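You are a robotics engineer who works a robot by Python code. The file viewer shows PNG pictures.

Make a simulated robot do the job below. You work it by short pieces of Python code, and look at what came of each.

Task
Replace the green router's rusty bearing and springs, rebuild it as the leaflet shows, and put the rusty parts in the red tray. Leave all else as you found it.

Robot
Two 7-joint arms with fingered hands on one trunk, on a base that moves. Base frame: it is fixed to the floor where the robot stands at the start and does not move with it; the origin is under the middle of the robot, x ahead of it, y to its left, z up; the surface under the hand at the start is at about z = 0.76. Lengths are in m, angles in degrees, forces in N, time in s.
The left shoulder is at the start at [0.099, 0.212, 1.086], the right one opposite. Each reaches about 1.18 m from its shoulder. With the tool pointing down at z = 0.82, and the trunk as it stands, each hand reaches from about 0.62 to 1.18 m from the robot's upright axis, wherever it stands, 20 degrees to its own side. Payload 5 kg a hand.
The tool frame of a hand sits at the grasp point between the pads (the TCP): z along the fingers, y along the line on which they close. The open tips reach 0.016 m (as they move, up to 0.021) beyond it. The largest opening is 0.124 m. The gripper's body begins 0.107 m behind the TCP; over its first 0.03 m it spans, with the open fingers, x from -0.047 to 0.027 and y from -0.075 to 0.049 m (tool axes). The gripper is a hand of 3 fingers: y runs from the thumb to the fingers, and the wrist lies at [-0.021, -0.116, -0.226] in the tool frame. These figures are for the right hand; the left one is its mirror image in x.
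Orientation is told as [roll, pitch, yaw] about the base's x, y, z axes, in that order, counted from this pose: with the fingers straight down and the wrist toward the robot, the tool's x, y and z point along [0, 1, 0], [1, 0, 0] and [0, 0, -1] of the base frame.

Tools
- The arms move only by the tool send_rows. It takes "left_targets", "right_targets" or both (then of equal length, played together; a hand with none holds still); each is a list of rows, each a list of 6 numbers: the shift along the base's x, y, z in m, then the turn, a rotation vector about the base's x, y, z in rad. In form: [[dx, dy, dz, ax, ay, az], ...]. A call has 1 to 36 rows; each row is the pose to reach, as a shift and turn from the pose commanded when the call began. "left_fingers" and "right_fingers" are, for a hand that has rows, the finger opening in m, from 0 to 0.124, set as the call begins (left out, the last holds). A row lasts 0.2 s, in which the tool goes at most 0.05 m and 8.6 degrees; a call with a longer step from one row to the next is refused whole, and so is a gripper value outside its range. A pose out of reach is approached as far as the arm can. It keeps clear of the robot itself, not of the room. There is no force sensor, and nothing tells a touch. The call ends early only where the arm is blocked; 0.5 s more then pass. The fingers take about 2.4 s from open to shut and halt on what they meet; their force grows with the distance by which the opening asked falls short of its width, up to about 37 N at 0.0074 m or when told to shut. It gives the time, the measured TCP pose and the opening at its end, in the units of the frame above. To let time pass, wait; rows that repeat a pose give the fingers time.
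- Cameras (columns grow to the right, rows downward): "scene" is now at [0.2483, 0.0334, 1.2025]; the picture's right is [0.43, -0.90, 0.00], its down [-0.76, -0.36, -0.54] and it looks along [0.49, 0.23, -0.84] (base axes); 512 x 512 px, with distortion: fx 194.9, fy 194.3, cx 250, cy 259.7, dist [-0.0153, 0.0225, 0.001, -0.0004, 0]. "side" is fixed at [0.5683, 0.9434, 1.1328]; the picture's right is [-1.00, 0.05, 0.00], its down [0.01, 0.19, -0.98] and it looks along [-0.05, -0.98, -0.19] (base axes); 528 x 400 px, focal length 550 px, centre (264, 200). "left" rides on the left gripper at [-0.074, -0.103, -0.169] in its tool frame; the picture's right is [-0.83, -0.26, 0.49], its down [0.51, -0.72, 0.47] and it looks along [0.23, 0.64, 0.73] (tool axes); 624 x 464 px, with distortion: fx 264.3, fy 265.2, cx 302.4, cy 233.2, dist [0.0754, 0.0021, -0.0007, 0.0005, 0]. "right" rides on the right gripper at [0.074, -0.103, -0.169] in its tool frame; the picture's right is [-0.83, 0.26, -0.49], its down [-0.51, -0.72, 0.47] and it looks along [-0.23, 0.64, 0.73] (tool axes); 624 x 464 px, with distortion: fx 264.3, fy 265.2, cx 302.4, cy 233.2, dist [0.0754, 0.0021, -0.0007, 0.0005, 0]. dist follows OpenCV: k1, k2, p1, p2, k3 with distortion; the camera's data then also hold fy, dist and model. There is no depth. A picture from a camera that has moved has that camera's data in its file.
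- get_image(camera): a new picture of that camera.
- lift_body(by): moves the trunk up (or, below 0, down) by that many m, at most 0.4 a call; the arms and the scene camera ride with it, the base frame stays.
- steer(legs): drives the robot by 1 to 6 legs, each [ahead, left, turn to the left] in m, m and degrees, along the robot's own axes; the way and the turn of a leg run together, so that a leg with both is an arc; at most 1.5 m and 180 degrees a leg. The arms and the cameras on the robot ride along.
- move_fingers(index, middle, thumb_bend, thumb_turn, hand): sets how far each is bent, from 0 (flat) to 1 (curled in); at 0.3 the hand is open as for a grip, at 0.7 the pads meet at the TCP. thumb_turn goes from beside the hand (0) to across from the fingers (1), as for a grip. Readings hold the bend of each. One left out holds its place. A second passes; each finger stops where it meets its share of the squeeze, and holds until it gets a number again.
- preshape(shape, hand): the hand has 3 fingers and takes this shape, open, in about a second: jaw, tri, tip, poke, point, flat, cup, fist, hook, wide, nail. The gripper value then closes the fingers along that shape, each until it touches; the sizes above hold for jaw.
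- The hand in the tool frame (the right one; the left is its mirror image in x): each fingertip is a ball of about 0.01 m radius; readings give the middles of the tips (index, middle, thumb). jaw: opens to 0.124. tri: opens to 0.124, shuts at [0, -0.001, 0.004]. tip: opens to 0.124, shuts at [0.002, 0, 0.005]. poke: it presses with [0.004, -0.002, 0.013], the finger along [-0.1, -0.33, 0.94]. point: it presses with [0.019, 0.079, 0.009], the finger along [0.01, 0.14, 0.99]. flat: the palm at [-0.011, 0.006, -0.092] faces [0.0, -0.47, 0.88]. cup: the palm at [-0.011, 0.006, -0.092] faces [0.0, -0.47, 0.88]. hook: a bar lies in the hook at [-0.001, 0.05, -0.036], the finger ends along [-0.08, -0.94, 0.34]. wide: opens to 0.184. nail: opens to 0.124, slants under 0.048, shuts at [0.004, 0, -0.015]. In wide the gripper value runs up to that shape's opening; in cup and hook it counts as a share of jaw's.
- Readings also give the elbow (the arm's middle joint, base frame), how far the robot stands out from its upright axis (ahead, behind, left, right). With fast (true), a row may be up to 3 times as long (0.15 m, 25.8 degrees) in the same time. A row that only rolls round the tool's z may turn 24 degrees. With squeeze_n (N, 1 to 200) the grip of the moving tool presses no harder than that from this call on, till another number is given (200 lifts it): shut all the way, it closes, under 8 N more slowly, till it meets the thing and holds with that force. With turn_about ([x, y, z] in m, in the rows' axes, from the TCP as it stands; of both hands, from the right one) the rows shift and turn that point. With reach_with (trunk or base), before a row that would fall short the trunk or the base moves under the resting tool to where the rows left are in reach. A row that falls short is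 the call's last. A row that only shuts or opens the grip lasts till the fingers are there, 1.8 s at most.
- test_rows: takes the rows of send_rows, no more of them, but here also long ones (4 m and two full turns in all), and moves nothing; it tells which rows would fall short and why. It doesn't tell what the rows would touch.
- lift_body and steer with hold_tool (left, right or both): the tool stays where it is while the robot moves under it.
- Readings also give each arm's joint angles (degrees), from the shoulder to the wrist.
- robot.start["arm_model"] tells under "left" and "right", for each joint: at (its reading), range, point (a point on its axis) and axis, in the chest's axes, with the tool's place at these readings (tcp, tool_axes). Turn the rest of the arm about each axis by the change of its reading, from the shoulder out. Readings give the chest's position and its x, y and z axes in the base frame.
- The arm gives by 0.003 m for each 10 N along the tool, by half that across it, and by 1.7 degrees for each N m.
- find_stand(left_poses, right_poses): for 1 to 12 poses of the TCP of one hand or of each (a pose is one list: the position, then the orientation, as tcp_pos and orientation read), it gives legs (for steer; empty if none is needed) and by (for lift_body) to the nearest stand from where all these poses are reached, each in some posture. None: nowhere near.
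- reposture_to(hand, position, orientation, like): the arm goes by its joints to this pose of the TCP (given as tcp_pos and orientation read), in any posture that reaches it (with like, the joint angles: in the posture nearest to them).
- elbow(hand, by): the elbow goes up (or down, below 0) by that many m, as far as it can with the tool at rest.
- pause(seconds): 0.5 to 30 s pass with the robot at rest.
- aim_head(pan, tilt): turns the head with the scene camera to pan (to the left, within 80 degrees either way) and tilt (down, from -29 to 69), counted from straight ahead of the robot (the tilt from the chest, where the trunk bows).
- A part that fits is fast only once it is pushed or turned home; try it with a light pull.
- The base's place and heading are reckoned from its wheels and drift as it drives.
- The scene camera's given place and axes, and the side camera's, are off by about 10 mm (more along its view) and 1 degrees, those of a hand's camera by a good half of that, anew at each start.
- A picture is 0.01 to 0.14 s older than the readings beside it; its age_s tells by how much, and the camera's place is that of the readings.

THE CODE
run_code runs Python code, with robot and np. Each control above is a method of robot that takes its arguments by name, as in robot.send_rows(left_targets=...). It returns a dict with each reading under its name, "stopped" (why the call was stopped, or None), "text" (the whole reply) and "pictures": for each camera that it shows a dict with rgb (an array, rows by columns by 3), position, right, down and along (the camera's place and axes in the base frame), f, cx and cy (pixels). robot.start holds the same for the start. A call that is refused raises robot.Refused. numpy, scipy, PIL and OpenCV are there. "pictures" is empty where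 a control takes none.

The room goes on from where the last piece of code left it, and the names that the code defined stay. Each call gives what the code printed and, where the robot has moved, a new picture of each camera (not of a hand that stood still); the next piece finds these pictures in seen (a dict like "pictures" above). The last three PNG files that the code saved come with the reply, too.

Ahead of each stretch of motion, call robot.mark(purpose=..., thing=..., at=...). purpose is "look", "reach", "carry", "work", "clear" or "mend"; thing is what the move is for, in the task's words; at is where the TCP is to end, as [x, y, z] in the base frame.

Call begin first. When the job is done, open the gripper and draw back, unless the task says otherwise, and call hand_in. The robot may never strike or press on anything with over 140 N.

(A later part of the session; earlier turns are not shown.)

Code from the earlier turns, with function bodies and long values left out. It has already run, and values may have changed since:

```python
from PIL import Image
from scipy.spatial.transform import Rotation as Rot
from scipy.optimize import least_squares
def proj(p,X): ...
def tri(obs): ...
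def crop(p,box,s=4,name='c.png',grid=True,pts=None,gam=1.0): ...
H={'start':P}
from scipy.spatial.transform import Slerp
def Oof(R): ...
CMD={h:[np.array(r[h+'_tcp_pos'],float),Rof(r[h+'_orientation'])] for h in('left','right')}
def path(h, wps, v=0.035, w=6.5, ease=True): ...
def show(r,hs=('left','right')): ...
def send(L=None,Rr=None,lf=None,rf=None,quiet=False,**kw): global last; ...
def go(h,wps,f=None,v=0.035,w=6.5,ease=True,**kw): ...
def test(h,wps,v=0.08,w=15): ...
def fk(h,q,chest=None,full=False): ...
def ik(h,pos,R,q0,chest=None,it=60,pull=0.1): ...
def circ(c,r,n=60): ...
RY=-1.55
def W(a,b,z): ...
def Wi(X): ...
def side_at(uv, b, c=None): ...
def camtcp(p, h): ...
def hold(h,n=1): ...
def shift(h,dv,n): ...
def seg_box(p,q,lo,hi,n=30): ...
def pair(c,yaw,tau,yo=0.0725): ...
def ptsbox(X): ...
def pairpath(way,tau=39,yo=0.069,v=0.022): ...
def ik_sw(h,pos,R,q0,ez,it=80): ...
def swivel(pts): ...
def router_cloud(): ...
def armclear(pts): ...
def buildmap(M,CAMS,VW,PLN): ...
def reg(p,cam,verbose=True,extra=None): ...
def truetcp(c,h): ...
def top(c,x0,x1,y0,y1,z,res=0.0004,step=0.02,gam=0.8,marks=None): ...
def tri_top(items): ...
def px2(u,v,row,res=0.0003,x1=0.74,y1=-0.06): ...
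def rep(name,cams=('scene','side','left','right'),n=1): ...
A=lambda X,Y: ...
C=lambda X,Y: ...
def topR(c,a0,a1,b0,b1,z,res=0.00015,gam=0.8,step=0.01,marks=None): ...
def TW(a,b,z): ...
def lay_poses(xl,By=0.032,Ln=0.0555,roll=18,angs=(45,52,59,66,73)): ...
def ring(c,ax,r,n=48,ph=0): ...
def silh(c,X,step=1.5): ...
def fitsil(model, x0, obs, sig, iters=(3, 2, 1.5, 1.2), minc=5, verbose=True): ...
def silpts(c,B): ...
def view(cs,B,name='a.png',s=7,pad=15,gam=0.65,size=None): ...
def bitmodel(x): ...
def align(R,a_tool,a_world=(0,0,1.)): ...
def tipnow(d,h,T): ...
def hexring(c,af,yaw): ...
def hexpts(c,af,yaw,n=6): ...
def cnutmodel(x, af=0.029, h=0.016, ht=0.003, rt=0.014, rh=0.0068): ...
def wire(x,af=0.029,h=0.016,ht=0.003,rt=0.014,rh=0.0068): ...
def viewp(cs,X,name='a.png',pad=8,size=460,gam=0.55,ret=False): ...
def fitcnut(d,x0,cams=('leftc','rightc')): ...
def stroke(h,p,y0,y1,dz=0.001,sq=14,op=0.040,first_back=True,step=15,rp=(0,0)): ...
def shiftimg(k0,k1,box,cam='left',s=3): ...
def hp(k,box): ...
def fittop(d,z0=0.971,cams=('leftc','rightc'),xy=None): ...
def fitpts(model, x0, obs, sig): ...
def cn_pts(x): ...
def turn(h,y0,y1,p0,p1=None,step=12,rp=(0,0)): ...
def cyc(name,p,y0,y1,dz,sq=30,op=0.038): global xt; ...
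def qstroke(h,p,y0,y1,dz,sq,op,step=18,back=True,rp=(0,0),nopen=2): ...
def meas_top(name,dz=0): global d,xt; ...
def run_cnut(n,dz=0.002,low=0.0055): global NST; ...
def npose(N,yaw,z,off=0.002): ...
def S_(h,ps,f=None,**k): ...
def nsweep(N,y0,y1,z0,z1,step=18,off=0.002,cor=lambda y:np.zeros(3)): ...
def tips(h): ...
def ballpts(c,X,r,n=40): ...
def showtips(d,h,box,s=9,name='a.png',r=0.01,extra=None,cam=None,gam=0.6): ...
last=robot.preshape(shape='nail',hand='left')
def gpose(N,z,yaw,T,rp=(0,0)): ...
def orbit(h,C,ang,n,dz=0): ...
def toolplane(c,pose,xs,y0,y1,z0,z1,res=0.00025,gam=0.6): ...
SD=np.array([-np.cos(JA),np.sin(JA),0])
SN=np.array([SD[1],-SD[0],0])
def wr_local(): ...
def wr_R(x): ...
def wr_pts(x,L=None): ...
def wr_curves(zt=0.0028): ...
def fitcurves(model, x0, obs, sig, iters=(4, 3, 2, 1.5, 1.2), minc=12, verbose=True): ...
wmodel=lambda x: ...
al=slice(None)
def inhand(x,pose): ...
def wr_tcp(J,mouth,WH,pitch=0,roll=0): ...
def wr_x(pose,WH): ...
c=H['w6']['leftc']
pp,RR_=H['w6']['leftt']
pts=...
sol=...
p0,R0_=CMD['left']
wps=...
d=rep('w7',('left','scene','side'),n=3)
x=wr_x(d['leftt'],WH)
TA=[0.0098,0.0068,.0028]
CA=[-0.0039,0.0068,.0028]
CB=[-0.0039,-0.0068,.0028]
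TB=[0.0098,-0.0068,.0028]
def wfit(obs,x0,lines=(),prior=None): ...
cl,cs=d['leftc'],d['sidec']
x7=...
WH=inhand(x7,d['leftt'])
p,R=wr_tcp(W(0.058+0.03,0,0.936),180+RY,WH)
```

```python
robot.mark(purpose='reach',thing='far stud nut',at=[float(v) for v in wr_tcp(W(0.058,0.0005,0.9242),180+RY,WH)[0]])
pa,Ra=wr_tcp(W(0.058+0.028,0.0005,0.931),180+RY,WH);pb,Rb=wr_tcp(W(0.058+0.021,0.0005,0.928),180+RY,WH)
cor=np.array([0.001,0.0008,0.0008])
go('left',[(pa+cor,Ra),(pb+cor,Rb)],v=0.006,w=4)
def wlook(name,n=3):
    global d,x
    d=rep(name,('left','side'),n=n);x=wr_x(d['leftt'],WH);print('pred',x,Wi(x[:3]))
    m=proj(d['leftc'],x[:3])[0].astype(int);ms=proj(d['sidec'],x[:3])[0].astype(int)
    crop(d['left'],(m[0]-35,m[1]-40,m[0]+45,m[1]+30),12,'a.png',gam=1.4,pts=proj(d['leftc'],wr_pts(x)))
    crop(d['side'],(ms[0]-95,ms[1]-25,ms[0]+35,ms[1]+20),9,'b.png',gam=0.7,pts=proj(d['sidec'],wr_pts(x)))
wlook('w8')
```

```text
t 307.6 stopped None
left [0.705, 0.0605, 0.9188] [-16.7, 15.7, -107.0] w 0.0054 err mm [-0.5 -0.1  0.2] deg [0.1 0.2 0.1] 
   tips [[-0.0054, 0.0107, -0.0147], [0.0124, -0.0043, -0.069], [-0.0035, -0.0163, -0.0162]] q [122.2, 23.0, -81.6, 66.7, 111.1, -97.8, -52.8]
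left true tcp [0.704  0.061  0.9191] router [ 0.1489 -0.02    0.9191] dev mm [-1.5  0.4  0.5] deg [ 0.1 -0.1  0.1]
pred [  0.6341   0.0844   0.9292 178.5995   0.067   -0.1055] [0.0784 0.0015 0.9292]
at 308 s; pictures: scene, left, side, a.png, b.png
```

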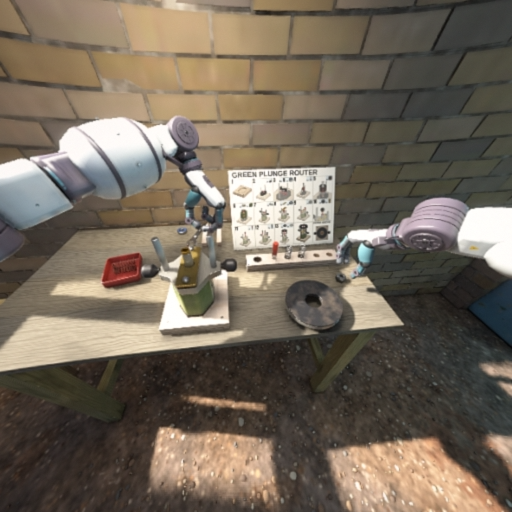

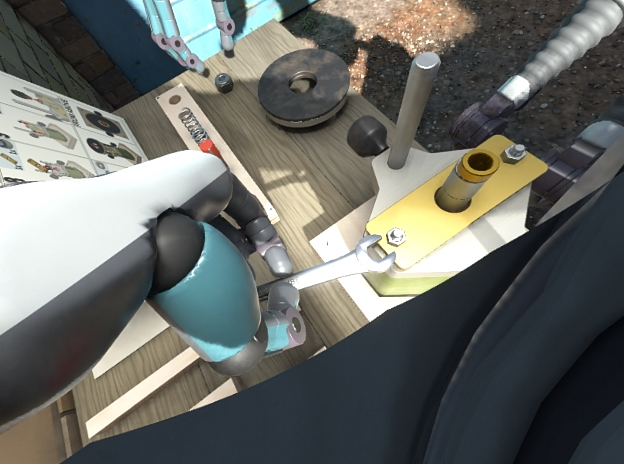

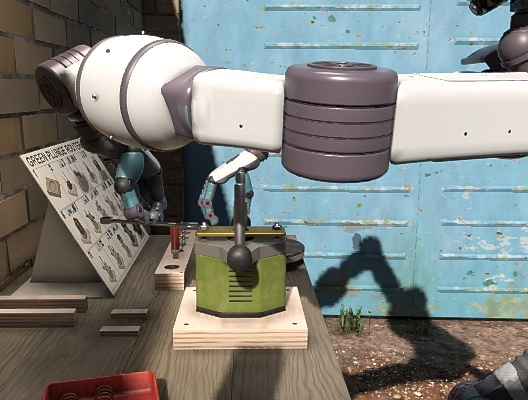

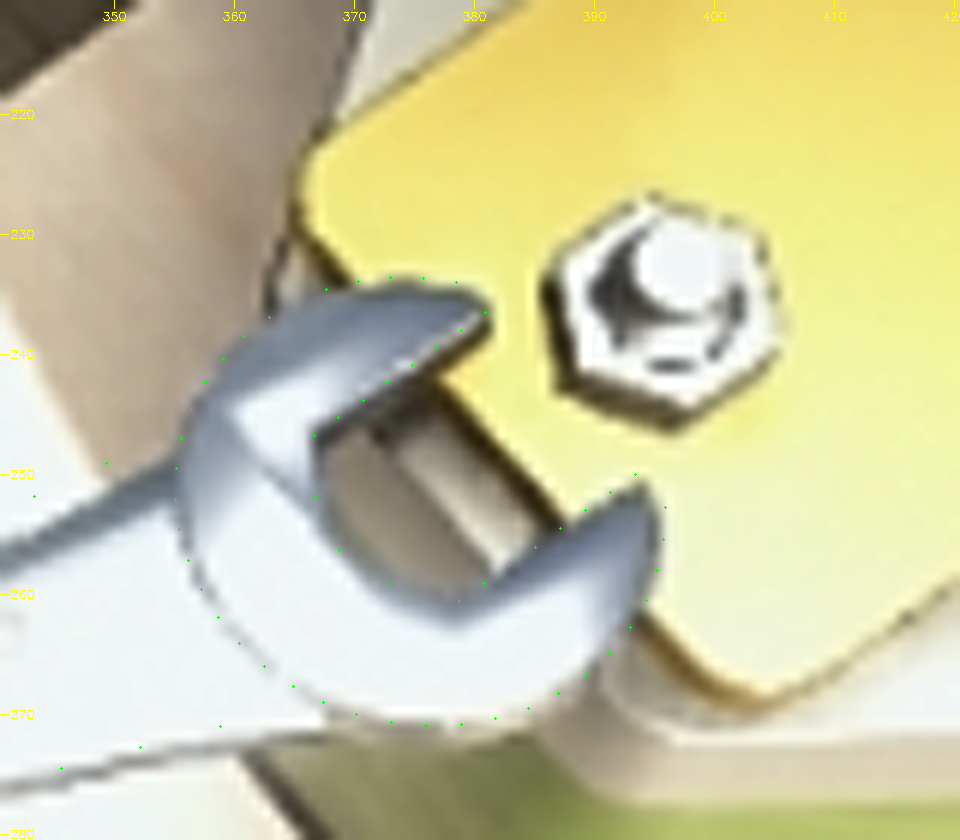

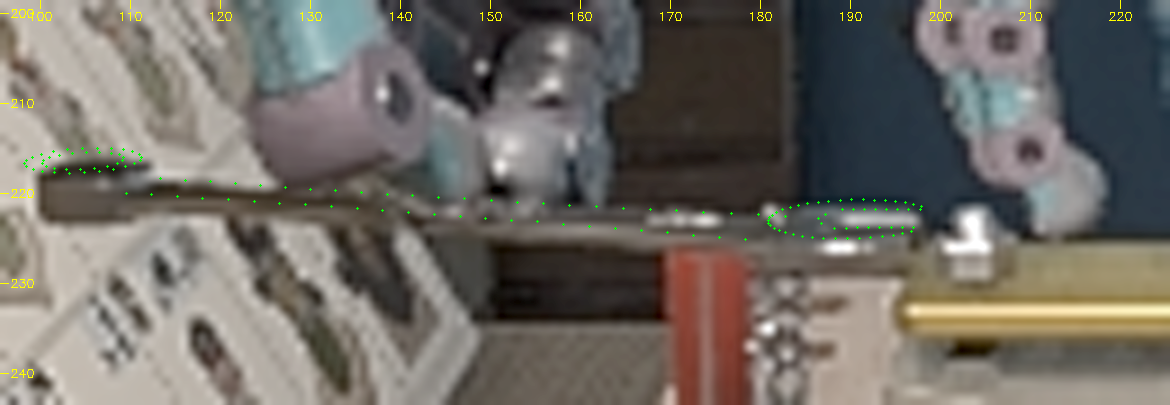

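```python
cl,cs=d['leftc'],d['sidec']
def nutmodel(y): 
    v=hexring(y[:3],0.013,y[3]);return {str(i):v[i]+np.linspace(.15,.85,6)[:,None]*(v[(i+1)%6]-v[i]) for i in range(6)}
x8=fitcurves(wmodel,x+[0,0,-0.0008,0,0,0],[(cl,k,al) for k in('jB','tA','tB','oA')]+[(cl,k,slice(0,12)) for k in('sA',)],[.001,.001,.0003,2,.5,1],iters=(1.5,1.2));print(x8,Wi(x8[:3]))
a=topR(cl,0.045,0.1,-0.02,0.02,0.9275,res=0.00007,gam=1.5,step=0.005,marks=hexring([0.058,0.0005,0],0.013,0))
b=topR(cl,0.045,0.1,-0.02,0.02,x8[2]+0.0028,res=0.00007,gam=1.5,step=0.005,marks=np.array([Wi(q) for q in wr_pts(x8)[:55]]))
Image.fromarray(np.hstack([a,b])).save('a.png')
```

```text
fit n [7, 4, 2, 11, 10] med px 0.39
[  0.6346   0.0842   0.9285 180.4462  -0.0137   0.3667] [0.0789 0.0013 0.9285]
at 308 s; pictures: a.png
```

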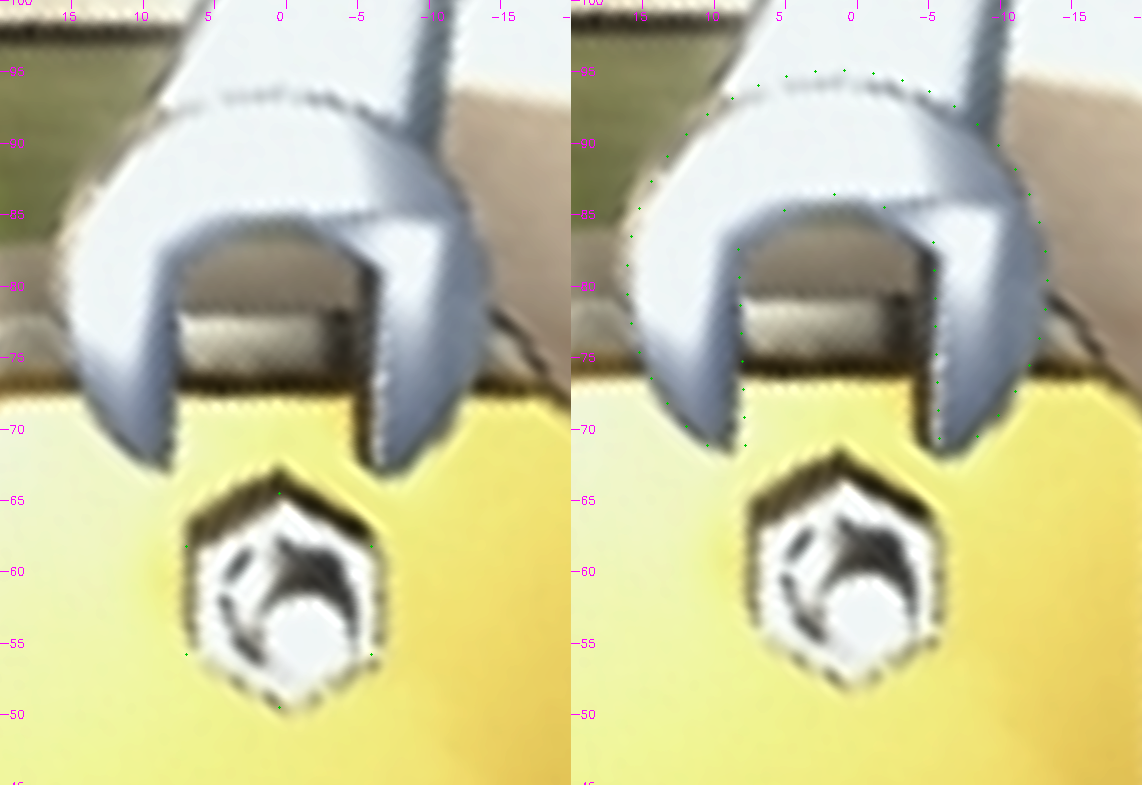

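```python
x8=np.r_[W(0.0785,0.0011,0.9285),178.9+RY,0,0]
WH=inhand(x8,d['leftt']);cor=CMD['left'][0]-d['leftt'][0];print(cor)
mo=182.5+RY;u=np.array([np.cos(np.radians(mo)),np.sin(np.radians(mo)),0]);NFt=W(0.058,0.0001,0)
def wp(N,mo,back,z,pitch=0):
    u=np.array([np.cos(np.radians(mo)),np.sin(np.radians(mo)),0]);p,R=wr_tcp(np.r_[N[:2],z]-u*back,mo,WH,pitch);return p+cor,R
rows=[wp(NFt,mo-1.5,0.0195,0.9262),wp(NFt,mo,0.0175,0.9243)]+[wp(NFt,mo,b,0.924) for b in(0.0145,0.0115,0.0085,0.006)]
send(L=rows)
wlook('w9',2)
Image.fromarray(topR(d['leftc'],0.04,0.09,-0.02,0.02,0.927,res=0.00007,gam=1.5,step=0.005,marks=hexring([0.058,0.0,0],0.013,0))).save('c.png')
```

```text
[ 0.0015 -0.0004 -0.0005]
t 309.2 stopped None
left [0.6939, 0.0656, 0.9138] [-16.7, 15.8, -103.5] w 0.0054 err mm [ 1.6  0.9 -0.3] deg [ 0.1  0.2 -0.2] 
   tips [[-0.0054, 0.0107, -0.0147], [0.0124, -0.0043, -0.069], [-0.0035, -0.0163, -0.0162]] q [121.9, 25.4, -82.2, 70.6, 111.6, -95.2, -48.5]
left true tcp [0.6927 0.0638 0.9128] router [ 0.1375 -0.0175  0.9128] dev mm [ 0.5 -0.9 -1.4] deg [ 0.1  0.1 -0.1]
pred [   0.6216    0.0825    0.9223 -179.1299   -0.0958   -0.0732] [ 0.066  -0.0008  0.9223]
at 309 s; pictures: scene, left, side, a.png, b.png, c.png
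```

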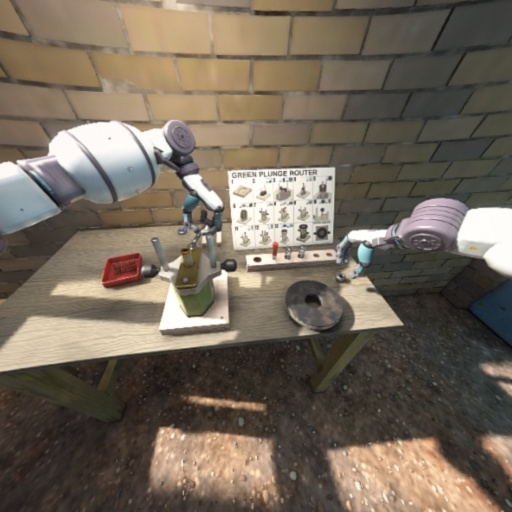

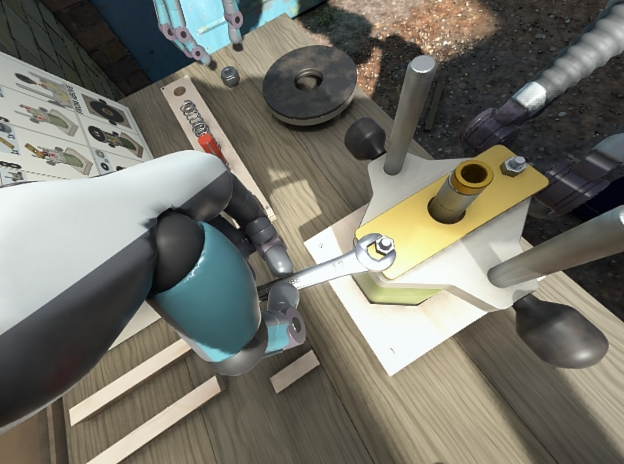

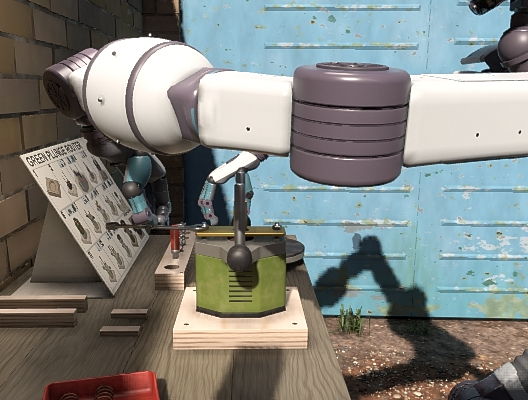

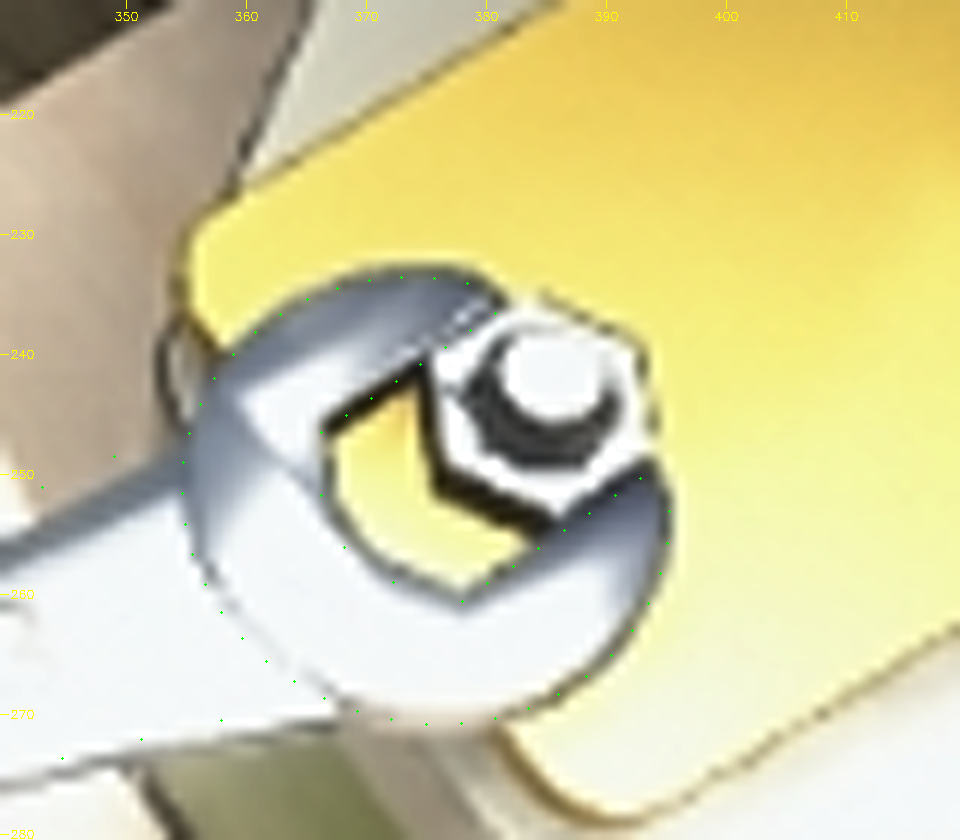

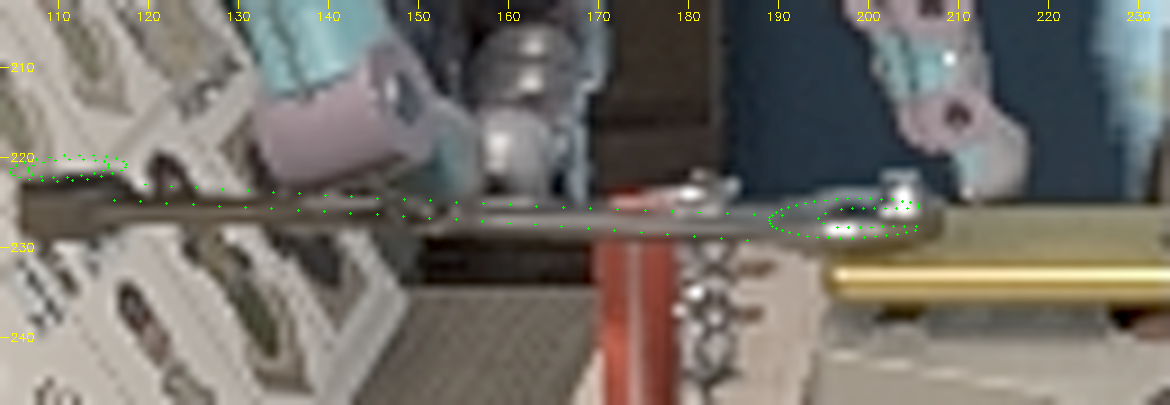

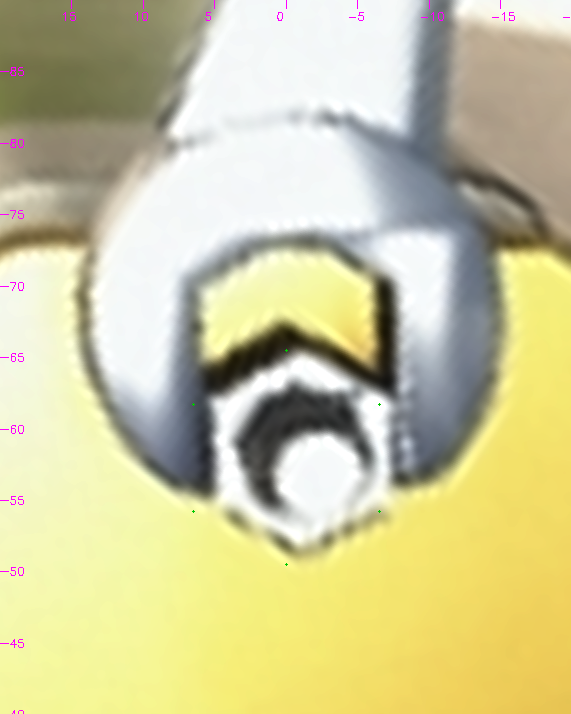

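```python
robot.mark(purpose='work',thing='far stud nut',at=[float(v) for v in wp(NFt,mo+60,0,0.924)[0]])
cor=np.array([-0.0005,0.0003,0.0008])
send(L=[wp(NFt,mo,b,0.924) for b in(0.003,0.0005,-0.0005)],quiet=True)
send(L=[wp(NFt,mo+a,-0.0005,0.924) for a in(2,4,6,8,10)])
def wtop(name='c.png',N=0.058):
    Image.fromarray(topR(d['leftc'],N-0.025,N+0.035,-0.025,0.035,0.927,res=0.00008,gam=1.4,step=0.005,marks=hexring([N,0.0,0],0.013,0))).save(name)
wlook('w10',2);wtop()
```

```text
t 311.5 stopped None
left [0.6851, 0.074, 0.9165] [-17.0, 16.0, -93.6] w 0.0035 err mm [-0.8 -3.8  1.1] deg [ 0.2  0.5 -0.2] 
   tips [[-0.0059, 0.0125, -0.0135], [0.0124, -0.0043, -0.069], [-0.0039, -0.0115, -0.0175]] q [121.3, 29.0, -81.2, 74.6, 110.9, -91.4, -38.7]
left true tcp [0.6856 0.0735 0.9159] router [ 0.1301 -0.008   0.9159] dev mm [-0.4 -4.3  0.5] deg [ 0.1  0.2 -0.1]
pred [   0.6123    0.0796    0.9256 -169.143    -0.2422   -0.1199] [ 0.0568 -0.0039  0.9256]
at 311 s; pictures: scene, left, side, a.png, b.png, c.png
```

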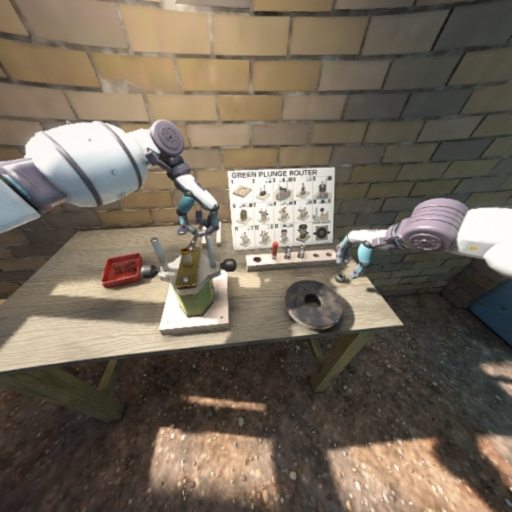

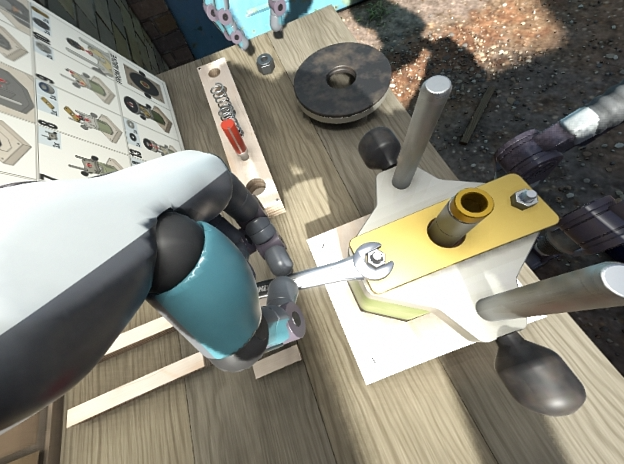

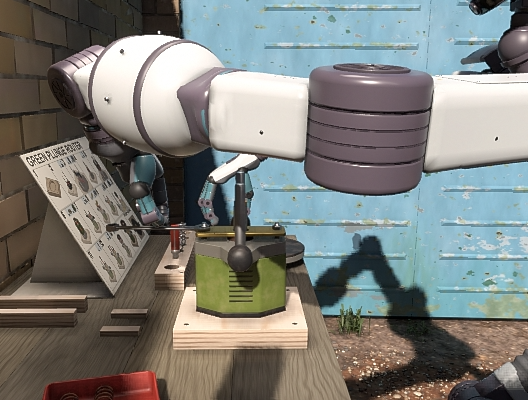

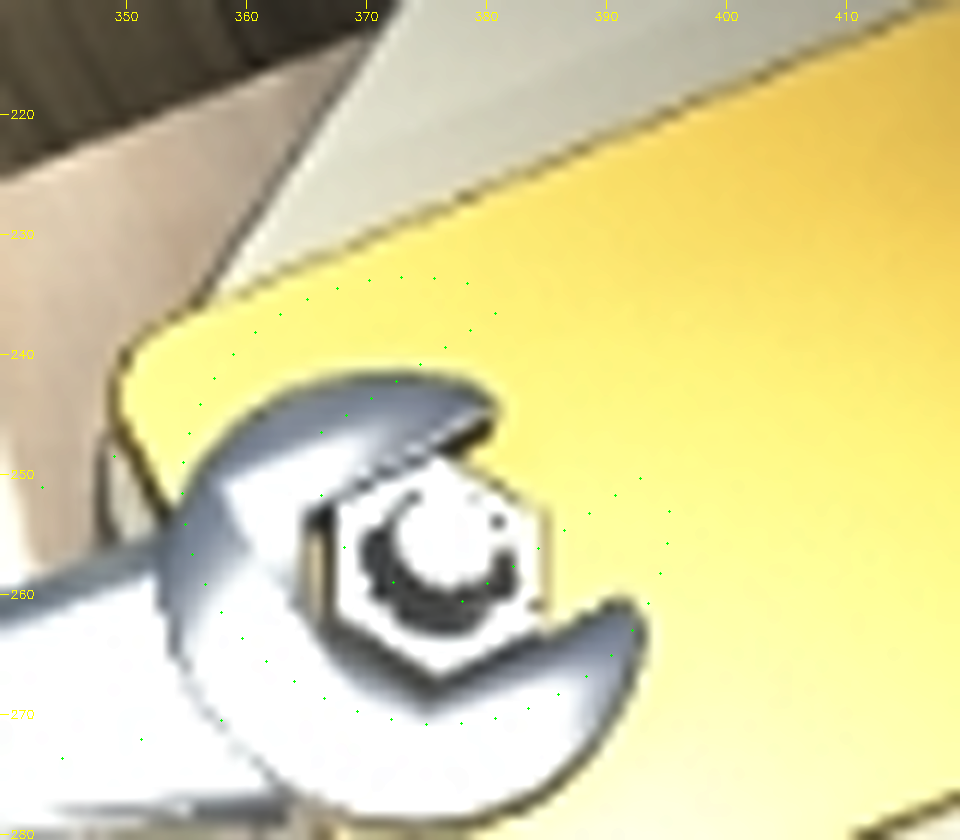

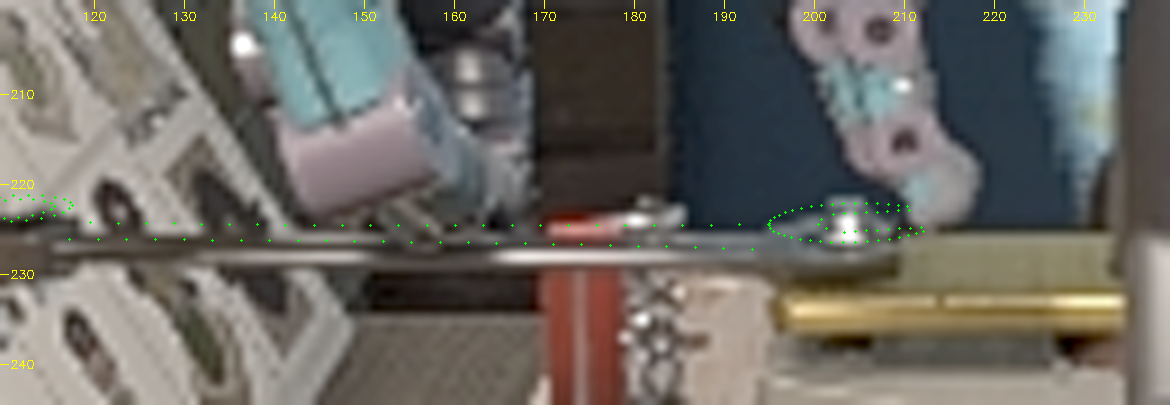

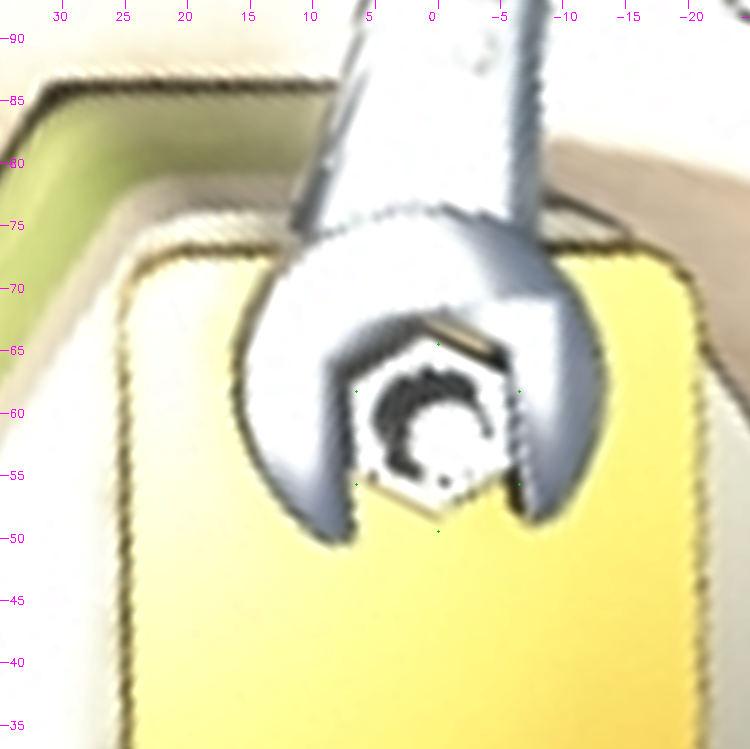

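```python
Image.fromarray(np.hstack([showtips(H[k],'left',(250,245,330,320),8,None,r=0.0005,gam=0.8) for k in('w9','w10')])).save('a.png')
Image.fromarray(np.vstack([showtips(H[k],'left',(100,200,215,240),10,None,cam='side',gam=0.6) for k in('w9','w10')])).save('b.png')
print(last['left_bend'],H['w9']['r']['left_bend'])
d=H['w10'];cl,cs=d['leftc'],d['sidec']
x10=wfit([(cl,(380.5,245),TA,.5),(cl,(365,253),CA,.5),(cl,(375.3,269),CB,.5),(cl,(392,261),TB,.5)],np.r_[W(0.059,0,0.924),182,0,0],
  lines=[(cl,(300,280),SD*0.02,SD*0.1,.7),(cl,(340,270),SD*0.02,SD*0.1,.5)]+[(cs,uv,SD*0.03-SN*0.0075+[0,0,0.001],SD*0.13-SN*0.0058+[0,0,0.001],0.5) for uv in((125,228),(142,228),(170,228),(180,228))],prior=lambda x:[(x[2]-0.924)/0.0005])
print(Wi(x10[:3]));w=inhand(x10,d['leftt']);print(w[0]+w[1]@(SD*0.073),WH[0]+WH[1]@(SD*0.073))
crop(cl,(250,220,420,320),6,'c.png',gam=1.2,pts=proj(cl,wr_pts(x10)))
```

```text
[0.74, 0.99, 0.51, 1.0] [0.75, 0.99, 0.5, 1.0]
[  0.616    0.0846   0.9242 186.5752  -1.837    0.7703] [ 0.1  0.4  0.2  2.6  0.8  0.7 -0.8 -2.  -0.1 -1.6 -0.1 -0.   0.2  0.3  0.3]
[0.0603 0.0012 0.9242]
[ 0.0007 -0.001  -0.0063] [-0.0031 -0.0021 -0.0086]
at 311 s; pictures: a.png, b.png, c.png
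```

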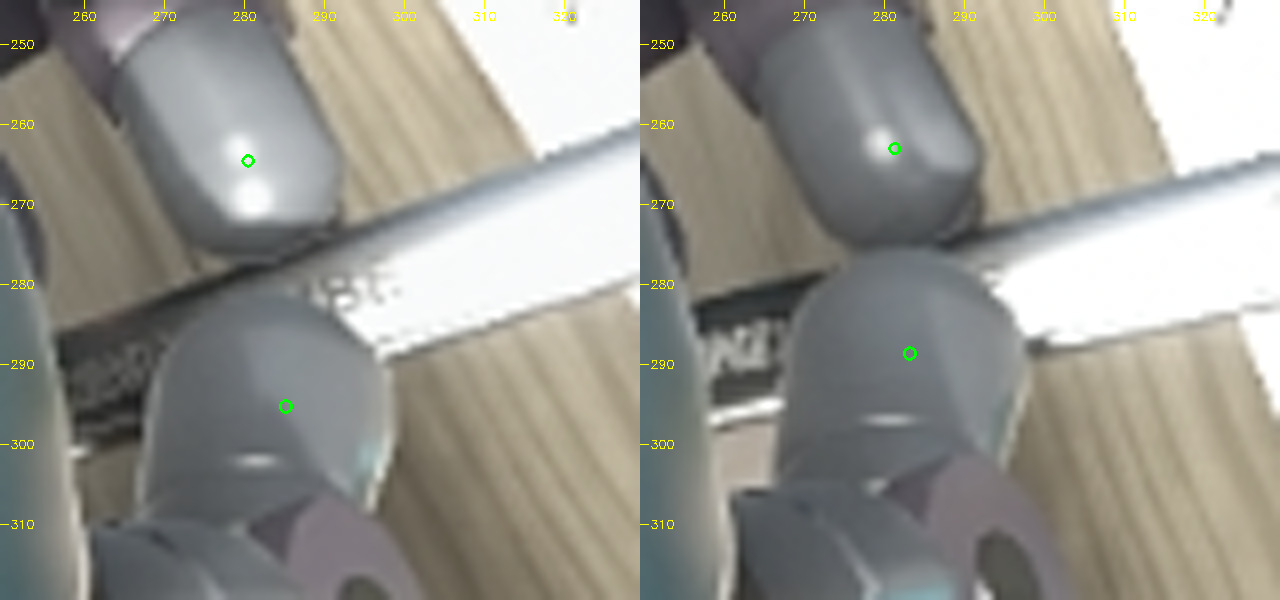

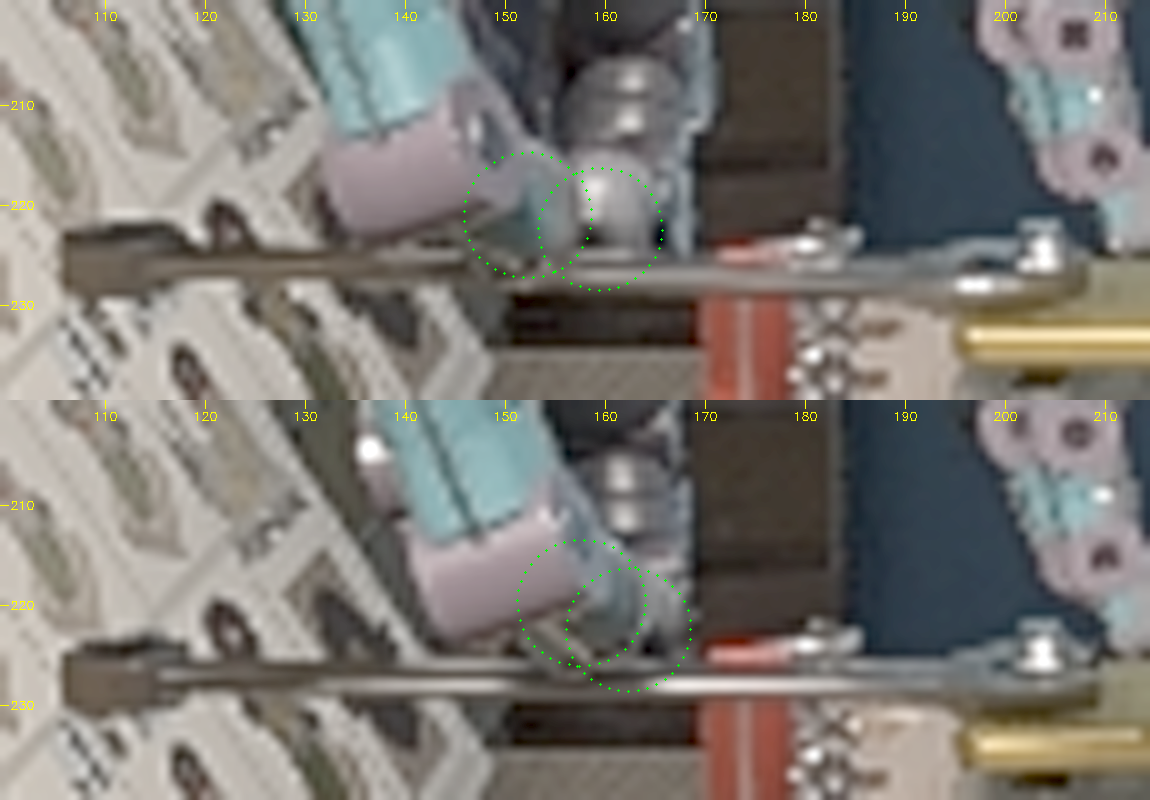

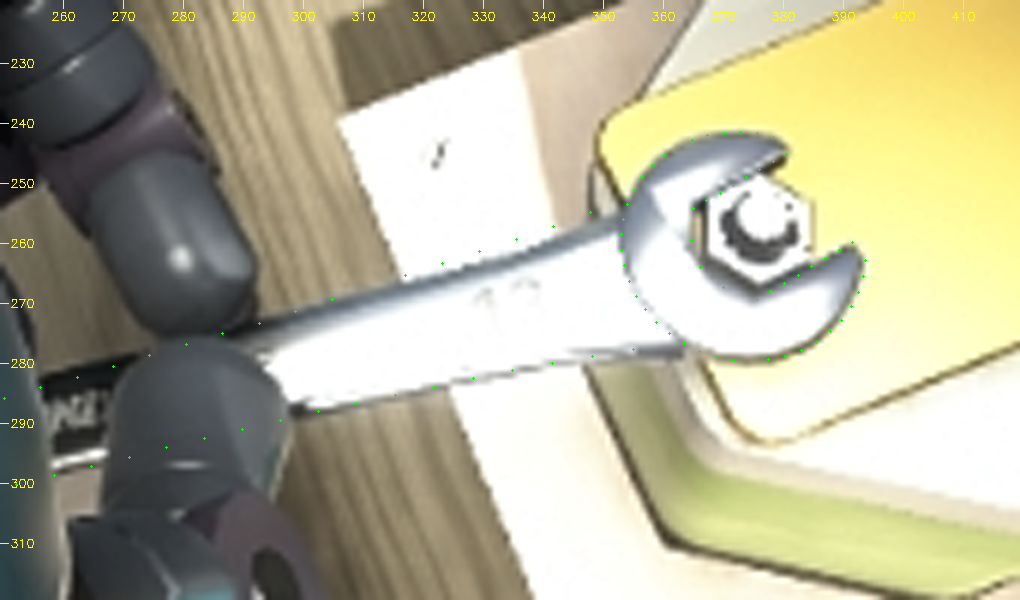

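```python
d=H['w10'];cs=d['sidec']
RG=wr_pts(x10,np.array([SD*0.152]))[0];print(RG,proj(cs,RG))
Xr=side_at((112.2,228),Wi(RG)[1]);print(Xr,W(*Xr))
RG=W(*Xr)
def Rhor(psi,tilt=0,dip=0):
    # tool z horizontal toward psi (dipped), thumb on top, rolled about z by tilt
    z=np.array([np.cos(np.radians(psi))*np.cos(np.radians(dip)),np.sin(np.radians(psi))*np.cos(np.radians(dip)),-np.sin(np.radians(dip))])
    xx=np.array([np.sin(np.radians(psi)),-np.cos(np.radians(psi)),0]);y=np.cross(z,xx)
    return Rot.from_rotvec(z*np.radians(tilt)).as_matrix()@np.c_[xx,y,z]
RRg=Rhor(97,12,3);print(RRg,Oof(RRg))
TT=np.array([0.002,0,0.004])
pg=RG-RRg@TT
p0,R0_=CMD['right']
def sl(Ra,Rb,t): return Slerp([0,1],Rot.from_matrix([Ra,Rb]))(t).as_matrix()
wps=[(p0+[0,0.01,0.07],sl(R0_,RRg,0.08)),(np.array([0.66,-0.28,0.97]),sl(R0_,RRg,0.5)),(np.array([0.76,-0.12,0.96]),sl(R0_,RRg,0.95)),(pg-RRg[:,2]*0.075,RRg)]
q=np.array(last['right_joint angles'])
for p,R in path('right',wps+[(pg,RRg)],0.05,12,False):
    q,e,m,pts=ik('right',p,R,q,it=40);print(p.round(3),q.round(0),round(e,4),round(m),'elb',pts[3].round(2),'wr',pts[5].round(2))
print(test('right',wps+[(pg,RRg)]))
print(fk('left',last['left_joint angles'],None,True)[2].round(3))
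```

```text
[0.7659 0.0597 0.9193] [[110.6477 227.6186]]
[ 0.2083 -0.0196  0.9187] [0.7634 0.0598 0.9187]
[[ 0.9722 -0.2001 -0.1217]
 [ 0.1084 -0.0761  0.9912]
 [-0.2076 -0.9768 -0.0523]] [ -75.8523   77.636  -159.1677]
[ 0.583 -0.391  0.876] [ 130.   81.  -98.  120. -111.   60. -129.] 0.0 24 elb [ 0.11 -0.68  1.13] wr [ 0.48 -0.43  1.11]
[ 0.593 -0.374  0.907] [ 127.   77.  -90.  116. -103.   68. -125.] 0.0 28 elb [ 0.15 -0.67  1.13] wr [ 0.51 -0.42  1.14]
[ 0.611 -0.348  0.924] [ 126.   71.  -86.  110.  -96.   75. -119.] 0.0 34 elb [ 0.19 -0.65  1.13] wr [ 0.56 -0.41  1.16]
[ 0.629 -0.323  0.941] [ 125.   66.  -84.  103.  -89.   81. -113.] 0.0 34 elb [ 0.23 -0.64  1.13] wr [ 0.6  -0.4   1.18]
[ 0.647 -0.298  0.958] [ 126.   62.  -83.   96.  -82.   85. -107.] 0.0 30 elb [ 0.26 -0.62  1.13] wr [ 0.64 -0.4   1.19]
[ 0.667 -0.27   0.969] [ 126.   57.  -84.   90.  -75.   87. -100.] 0.0 28 elb [ 0.29 -0.6   1.13] wr [ 0.68 -0.39  1.19]
[ 0.688 -0.235  0.967] [125.  53. -85.  84. -68.  87. -93.] 0.0 28 elb [ 0.32 -0.57  1.13] wr [ 0.71 -0.38  1.18]
[ 0.71  -0.2    0.965] [124.  49. -85.  79. -61.  87. -86.] 0.0 28 elb [ 0.34 -0.55  1.12] wr [ 0.74 -0.36  1.16]
[ 0.732 -0.165  0.963] [123.  45. -86.  74. -55.  86. -80.] 0.0 29 elb [ 0.36 -0.53  1.11] wr [ 0.77 -0.35  1.13]
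[ 0.754 -0.129  0.961] [121.  42. -85.  70. -49.  84. -73.] 0.0 31 elb [ 0.38 -0.51  1.1 ] wr [ 0.79 -0.33  1.11]
[ 0.764 -0.086  0.948] [119.  39. -85.  69. -47.  81. -68.] 0.0 34 elb [ 0.4  -0.49  1.09] wr [ 0.8  -0.3   1.09]
[ 0.769 -0.041  0.931] [117.  36. -84.  69. -47.  77. -65.] 0.0 38 elb [ 0.41 -0.46  1.07] wr [ 0.8  -0.26  1.06]
[0.768 0.007 0.922] [116.  33. -84.  69. -48.  74. -63.] 0.0 41 elb [ 0.42 -0.44  1.06] wr [ 0.8  -0.21  1.05]
[0.762 0.056 0.919] [116.  30. -84.  70. -49.  71. -59.] 0.0 44 elb [ 0.43 -0.42  1.06] wr [ 0.79 -0.16  1.05]
every row is in reach
right fingertips at the last pose, as now bent (base frame): [[0.766, 0.06, 0.884], [0.743, 0.057, 0.889], [0.768, 0.063, 0.952]]
[[0.003 0.127 1.122]
 [0.004 0.211 1.122]
 [0.129 0.28  1.115]
 [0.44  0.41  1.104]
 [0.564 0.335 1.117]
 [0.774 0.123 1.15 ]
 [0.76  0.104 1.101]]
at 311 s; pictures: scene, side
```

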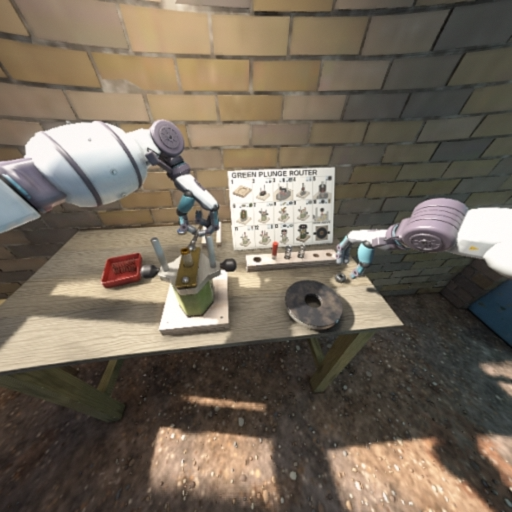

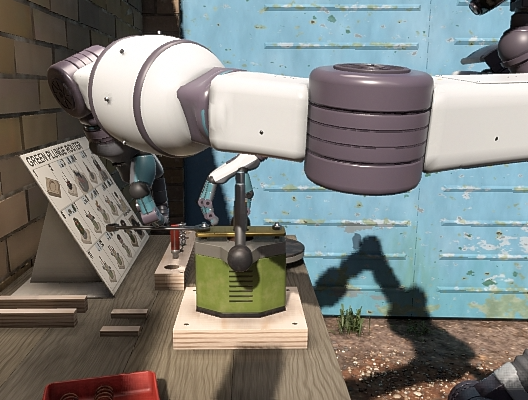

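```python
robot.mark(purpose='mend',thing='wrench',at=[float(v) for v in pg])
last=robot.preshape(shape='tip',hand='right')
go('right',wps,f=0.04,v=0.04,w=8)
show(last,('left',))
d=rep('w11',('left','right','side'),n=2)
crop(d['right'],(200,130,420,350),5,'a.png',gam=0.8,pts=proj(d['rightc'],np.vstack([ring(RG+[0,0,0.004],[0.22,0,1],0.0103),ring(RG+[0,0,0.004],[0.22,0,1],0.0072)])))
showtips(d,'right',(75,180,215,260),8,'b.png',cam='side');
```

```text
t 316.9 stopped None
right [0.7692, -0.0179, 0.9233] [-75.8, 77.8, -159.1] w 0.0406 err mm [-1.9  0.8  0.1] deg [ 0.  -0.2  0. ] 
   tips [[0.0007, 0.0288, 0.0055], [-0.0125, -0.0041, -0.0578], [-0.0008, -0.0308, 0.0036]] q [124.1, 34.1, -99.0, 68.9, -35.3, 70.5, -70.0]
t 316.9 stopped None
left [0.6866, 0.0766, 0.9153] [-17.0, 16.0, -93.5] w 0.0038 err mm [ 0.7 -1.2 -0.1] deg [ 0.2  0.5 -0.1] 
   tips [[-0.0056, 0.0127, -0.0133], [0.0124, -0.0043, -0.069], [-0.0027, -0.0116, -0.018]] q [121.5, 29.1, -82.0, 74.5, 111.3, -90.9, -39.0]
left true tcp [0.6855 0.0738 0.9145] router [ 0.1301 -0.0077  0.9145] dev mm [-0.4 -4.  -0.9] deg [0.1 0.3 0. ]
right true tcp [ 0.7699 -0.017   0.9237] router [ 0.2169 -0.0962  0.9237] dev mm [-1.1  1.7  0.5] deg [ 0.1 -0.2  0.2]
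at 317 s; pictures: scene, right, side, a.png, b.png
```

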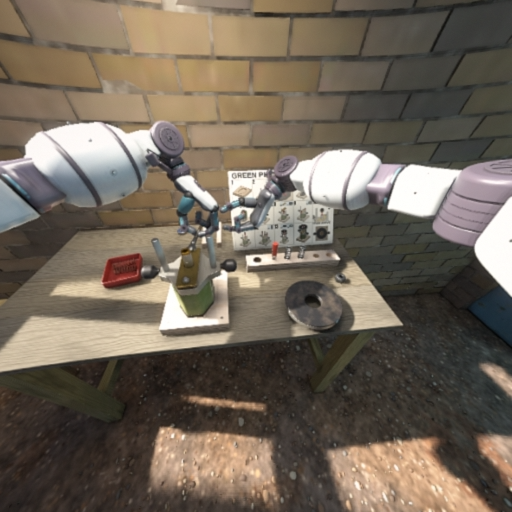

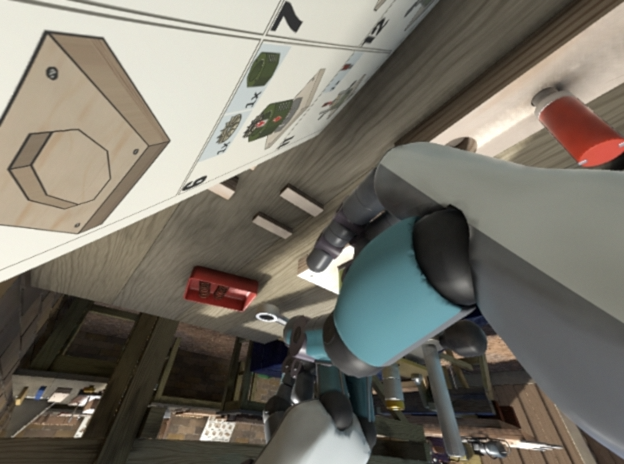

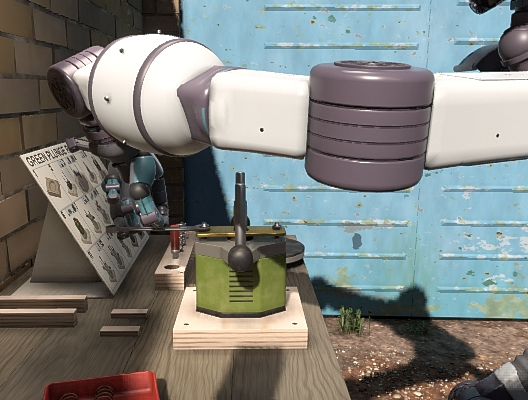

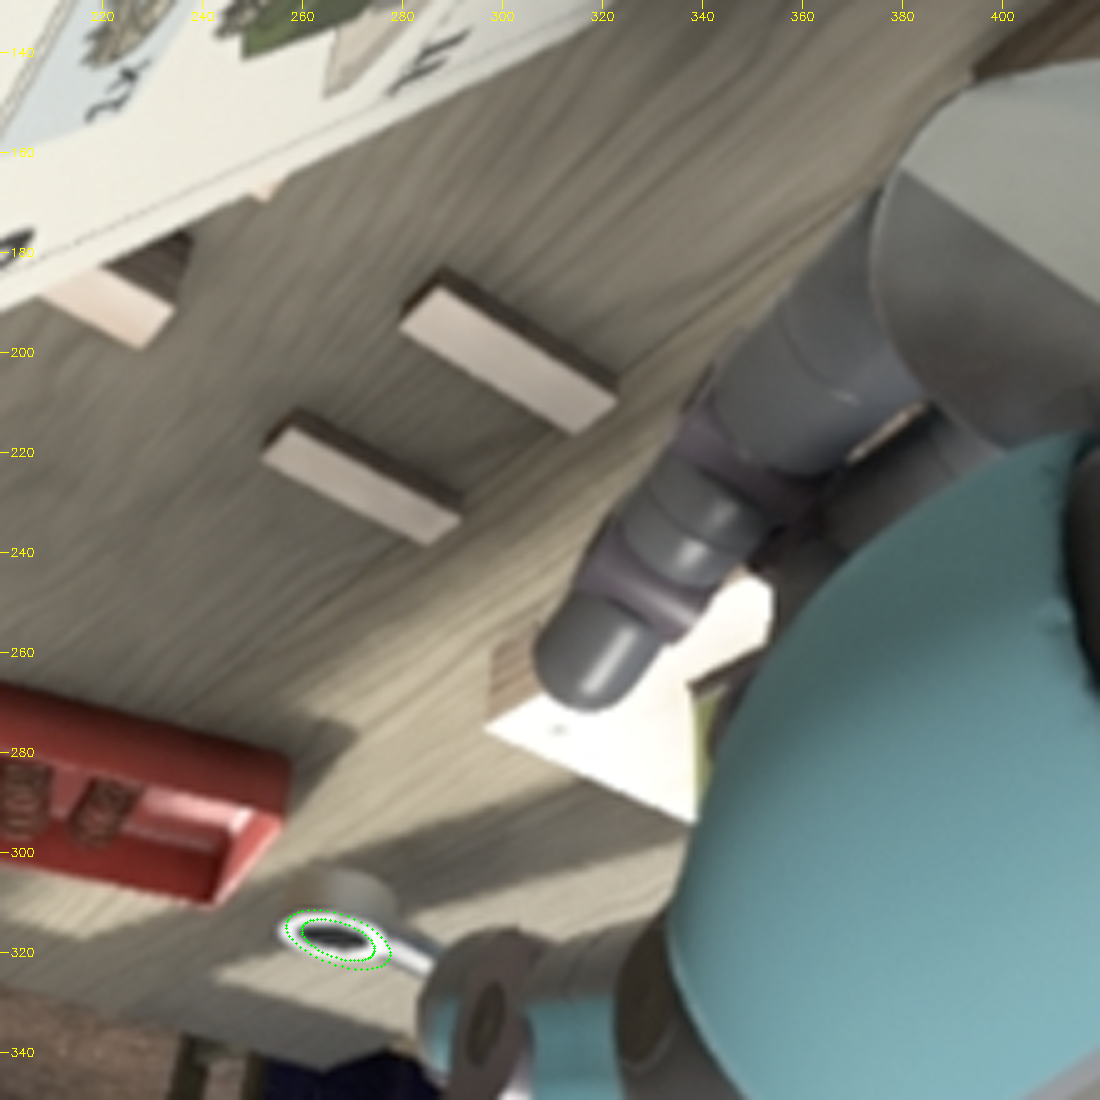

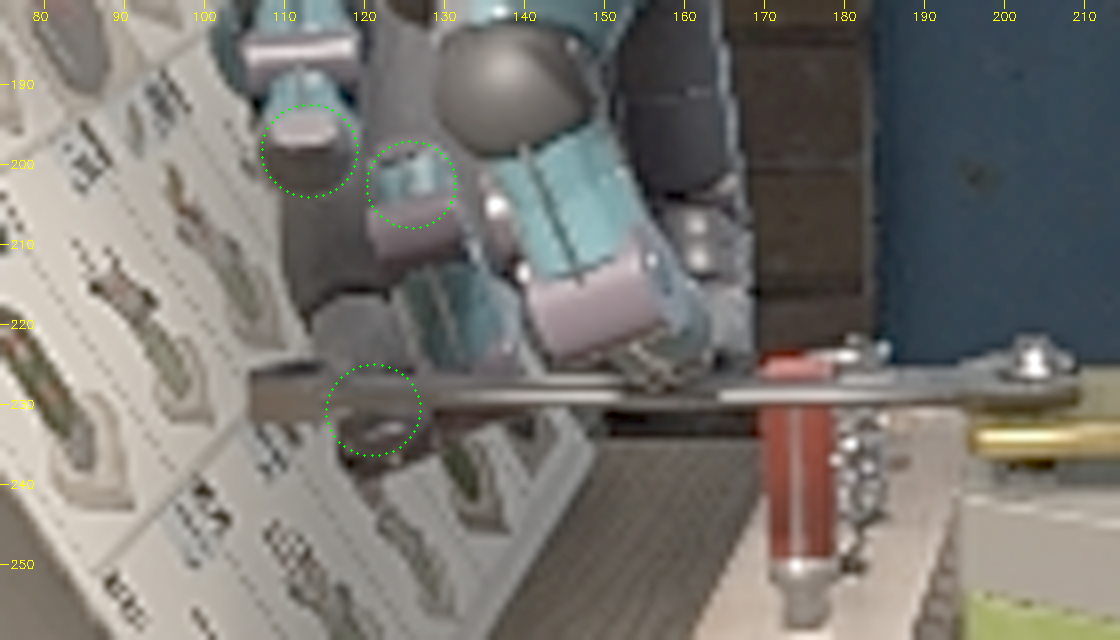

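```python
Xt,res=tri([(d['rightc'],(266.3,316.8)),(d['sidec'],(111.3,225.7))]);print(Xt,res)
RG=Xt-np.array([0.22,0,0.975])*0.0042;print(RG)
TT=np.array([0.0008,0.0,0.0045]);corR=CMD['right'][0]-d['rightt'][0]
pg=RG-RRg@TT+corR*0.6
go('right',[(pg,RRg)],v=0.022)
d=rep('w12',('right','side'),n=1);pp,RR_=d['rightt'];print(RR_.T@(RG-pp))
showtips(d,'right',(260,230,380,350),7,'a.png',extra=ring(Xt,[0.22,0,1],0.0103));showtips(d,'right',(75,180,215,260),8,'b.png',cam='side');
```

```text
[0.7648 0.0593 0.9224] [array([-0., -0.]), array([ 0., -0.])]
[0.7638 0.0593 0.9183]
t 318.5 stopped None
right [0.7642, 0.0536, 0.9202] [-75.5, 77.9, -158.7] w 0.0406 err mm [-0.1 -0.1  1.8] deg [ 0.  -0.3  0.1] 
   tips [[0.0007, 0.0288, 0.0055], [-0.0125, -0.0041, -0.0578], [-0.0008, -0.0308, 0.0036]] q [124.2, 29.5, -99.4, 70.2, -35.9, 65.7, -66.4]
right true tcp [0.7631 0.0537 0.9188] router [ 0.2082 -0.0257  0.9188] dev mm [-1.2  0.   0.4] deg [ 0.2 -0.4  0.2]
[ 0.0014 -0.0001  0.0054]
at 319 s; pictures: scene, right, side, a.png, b.png
```

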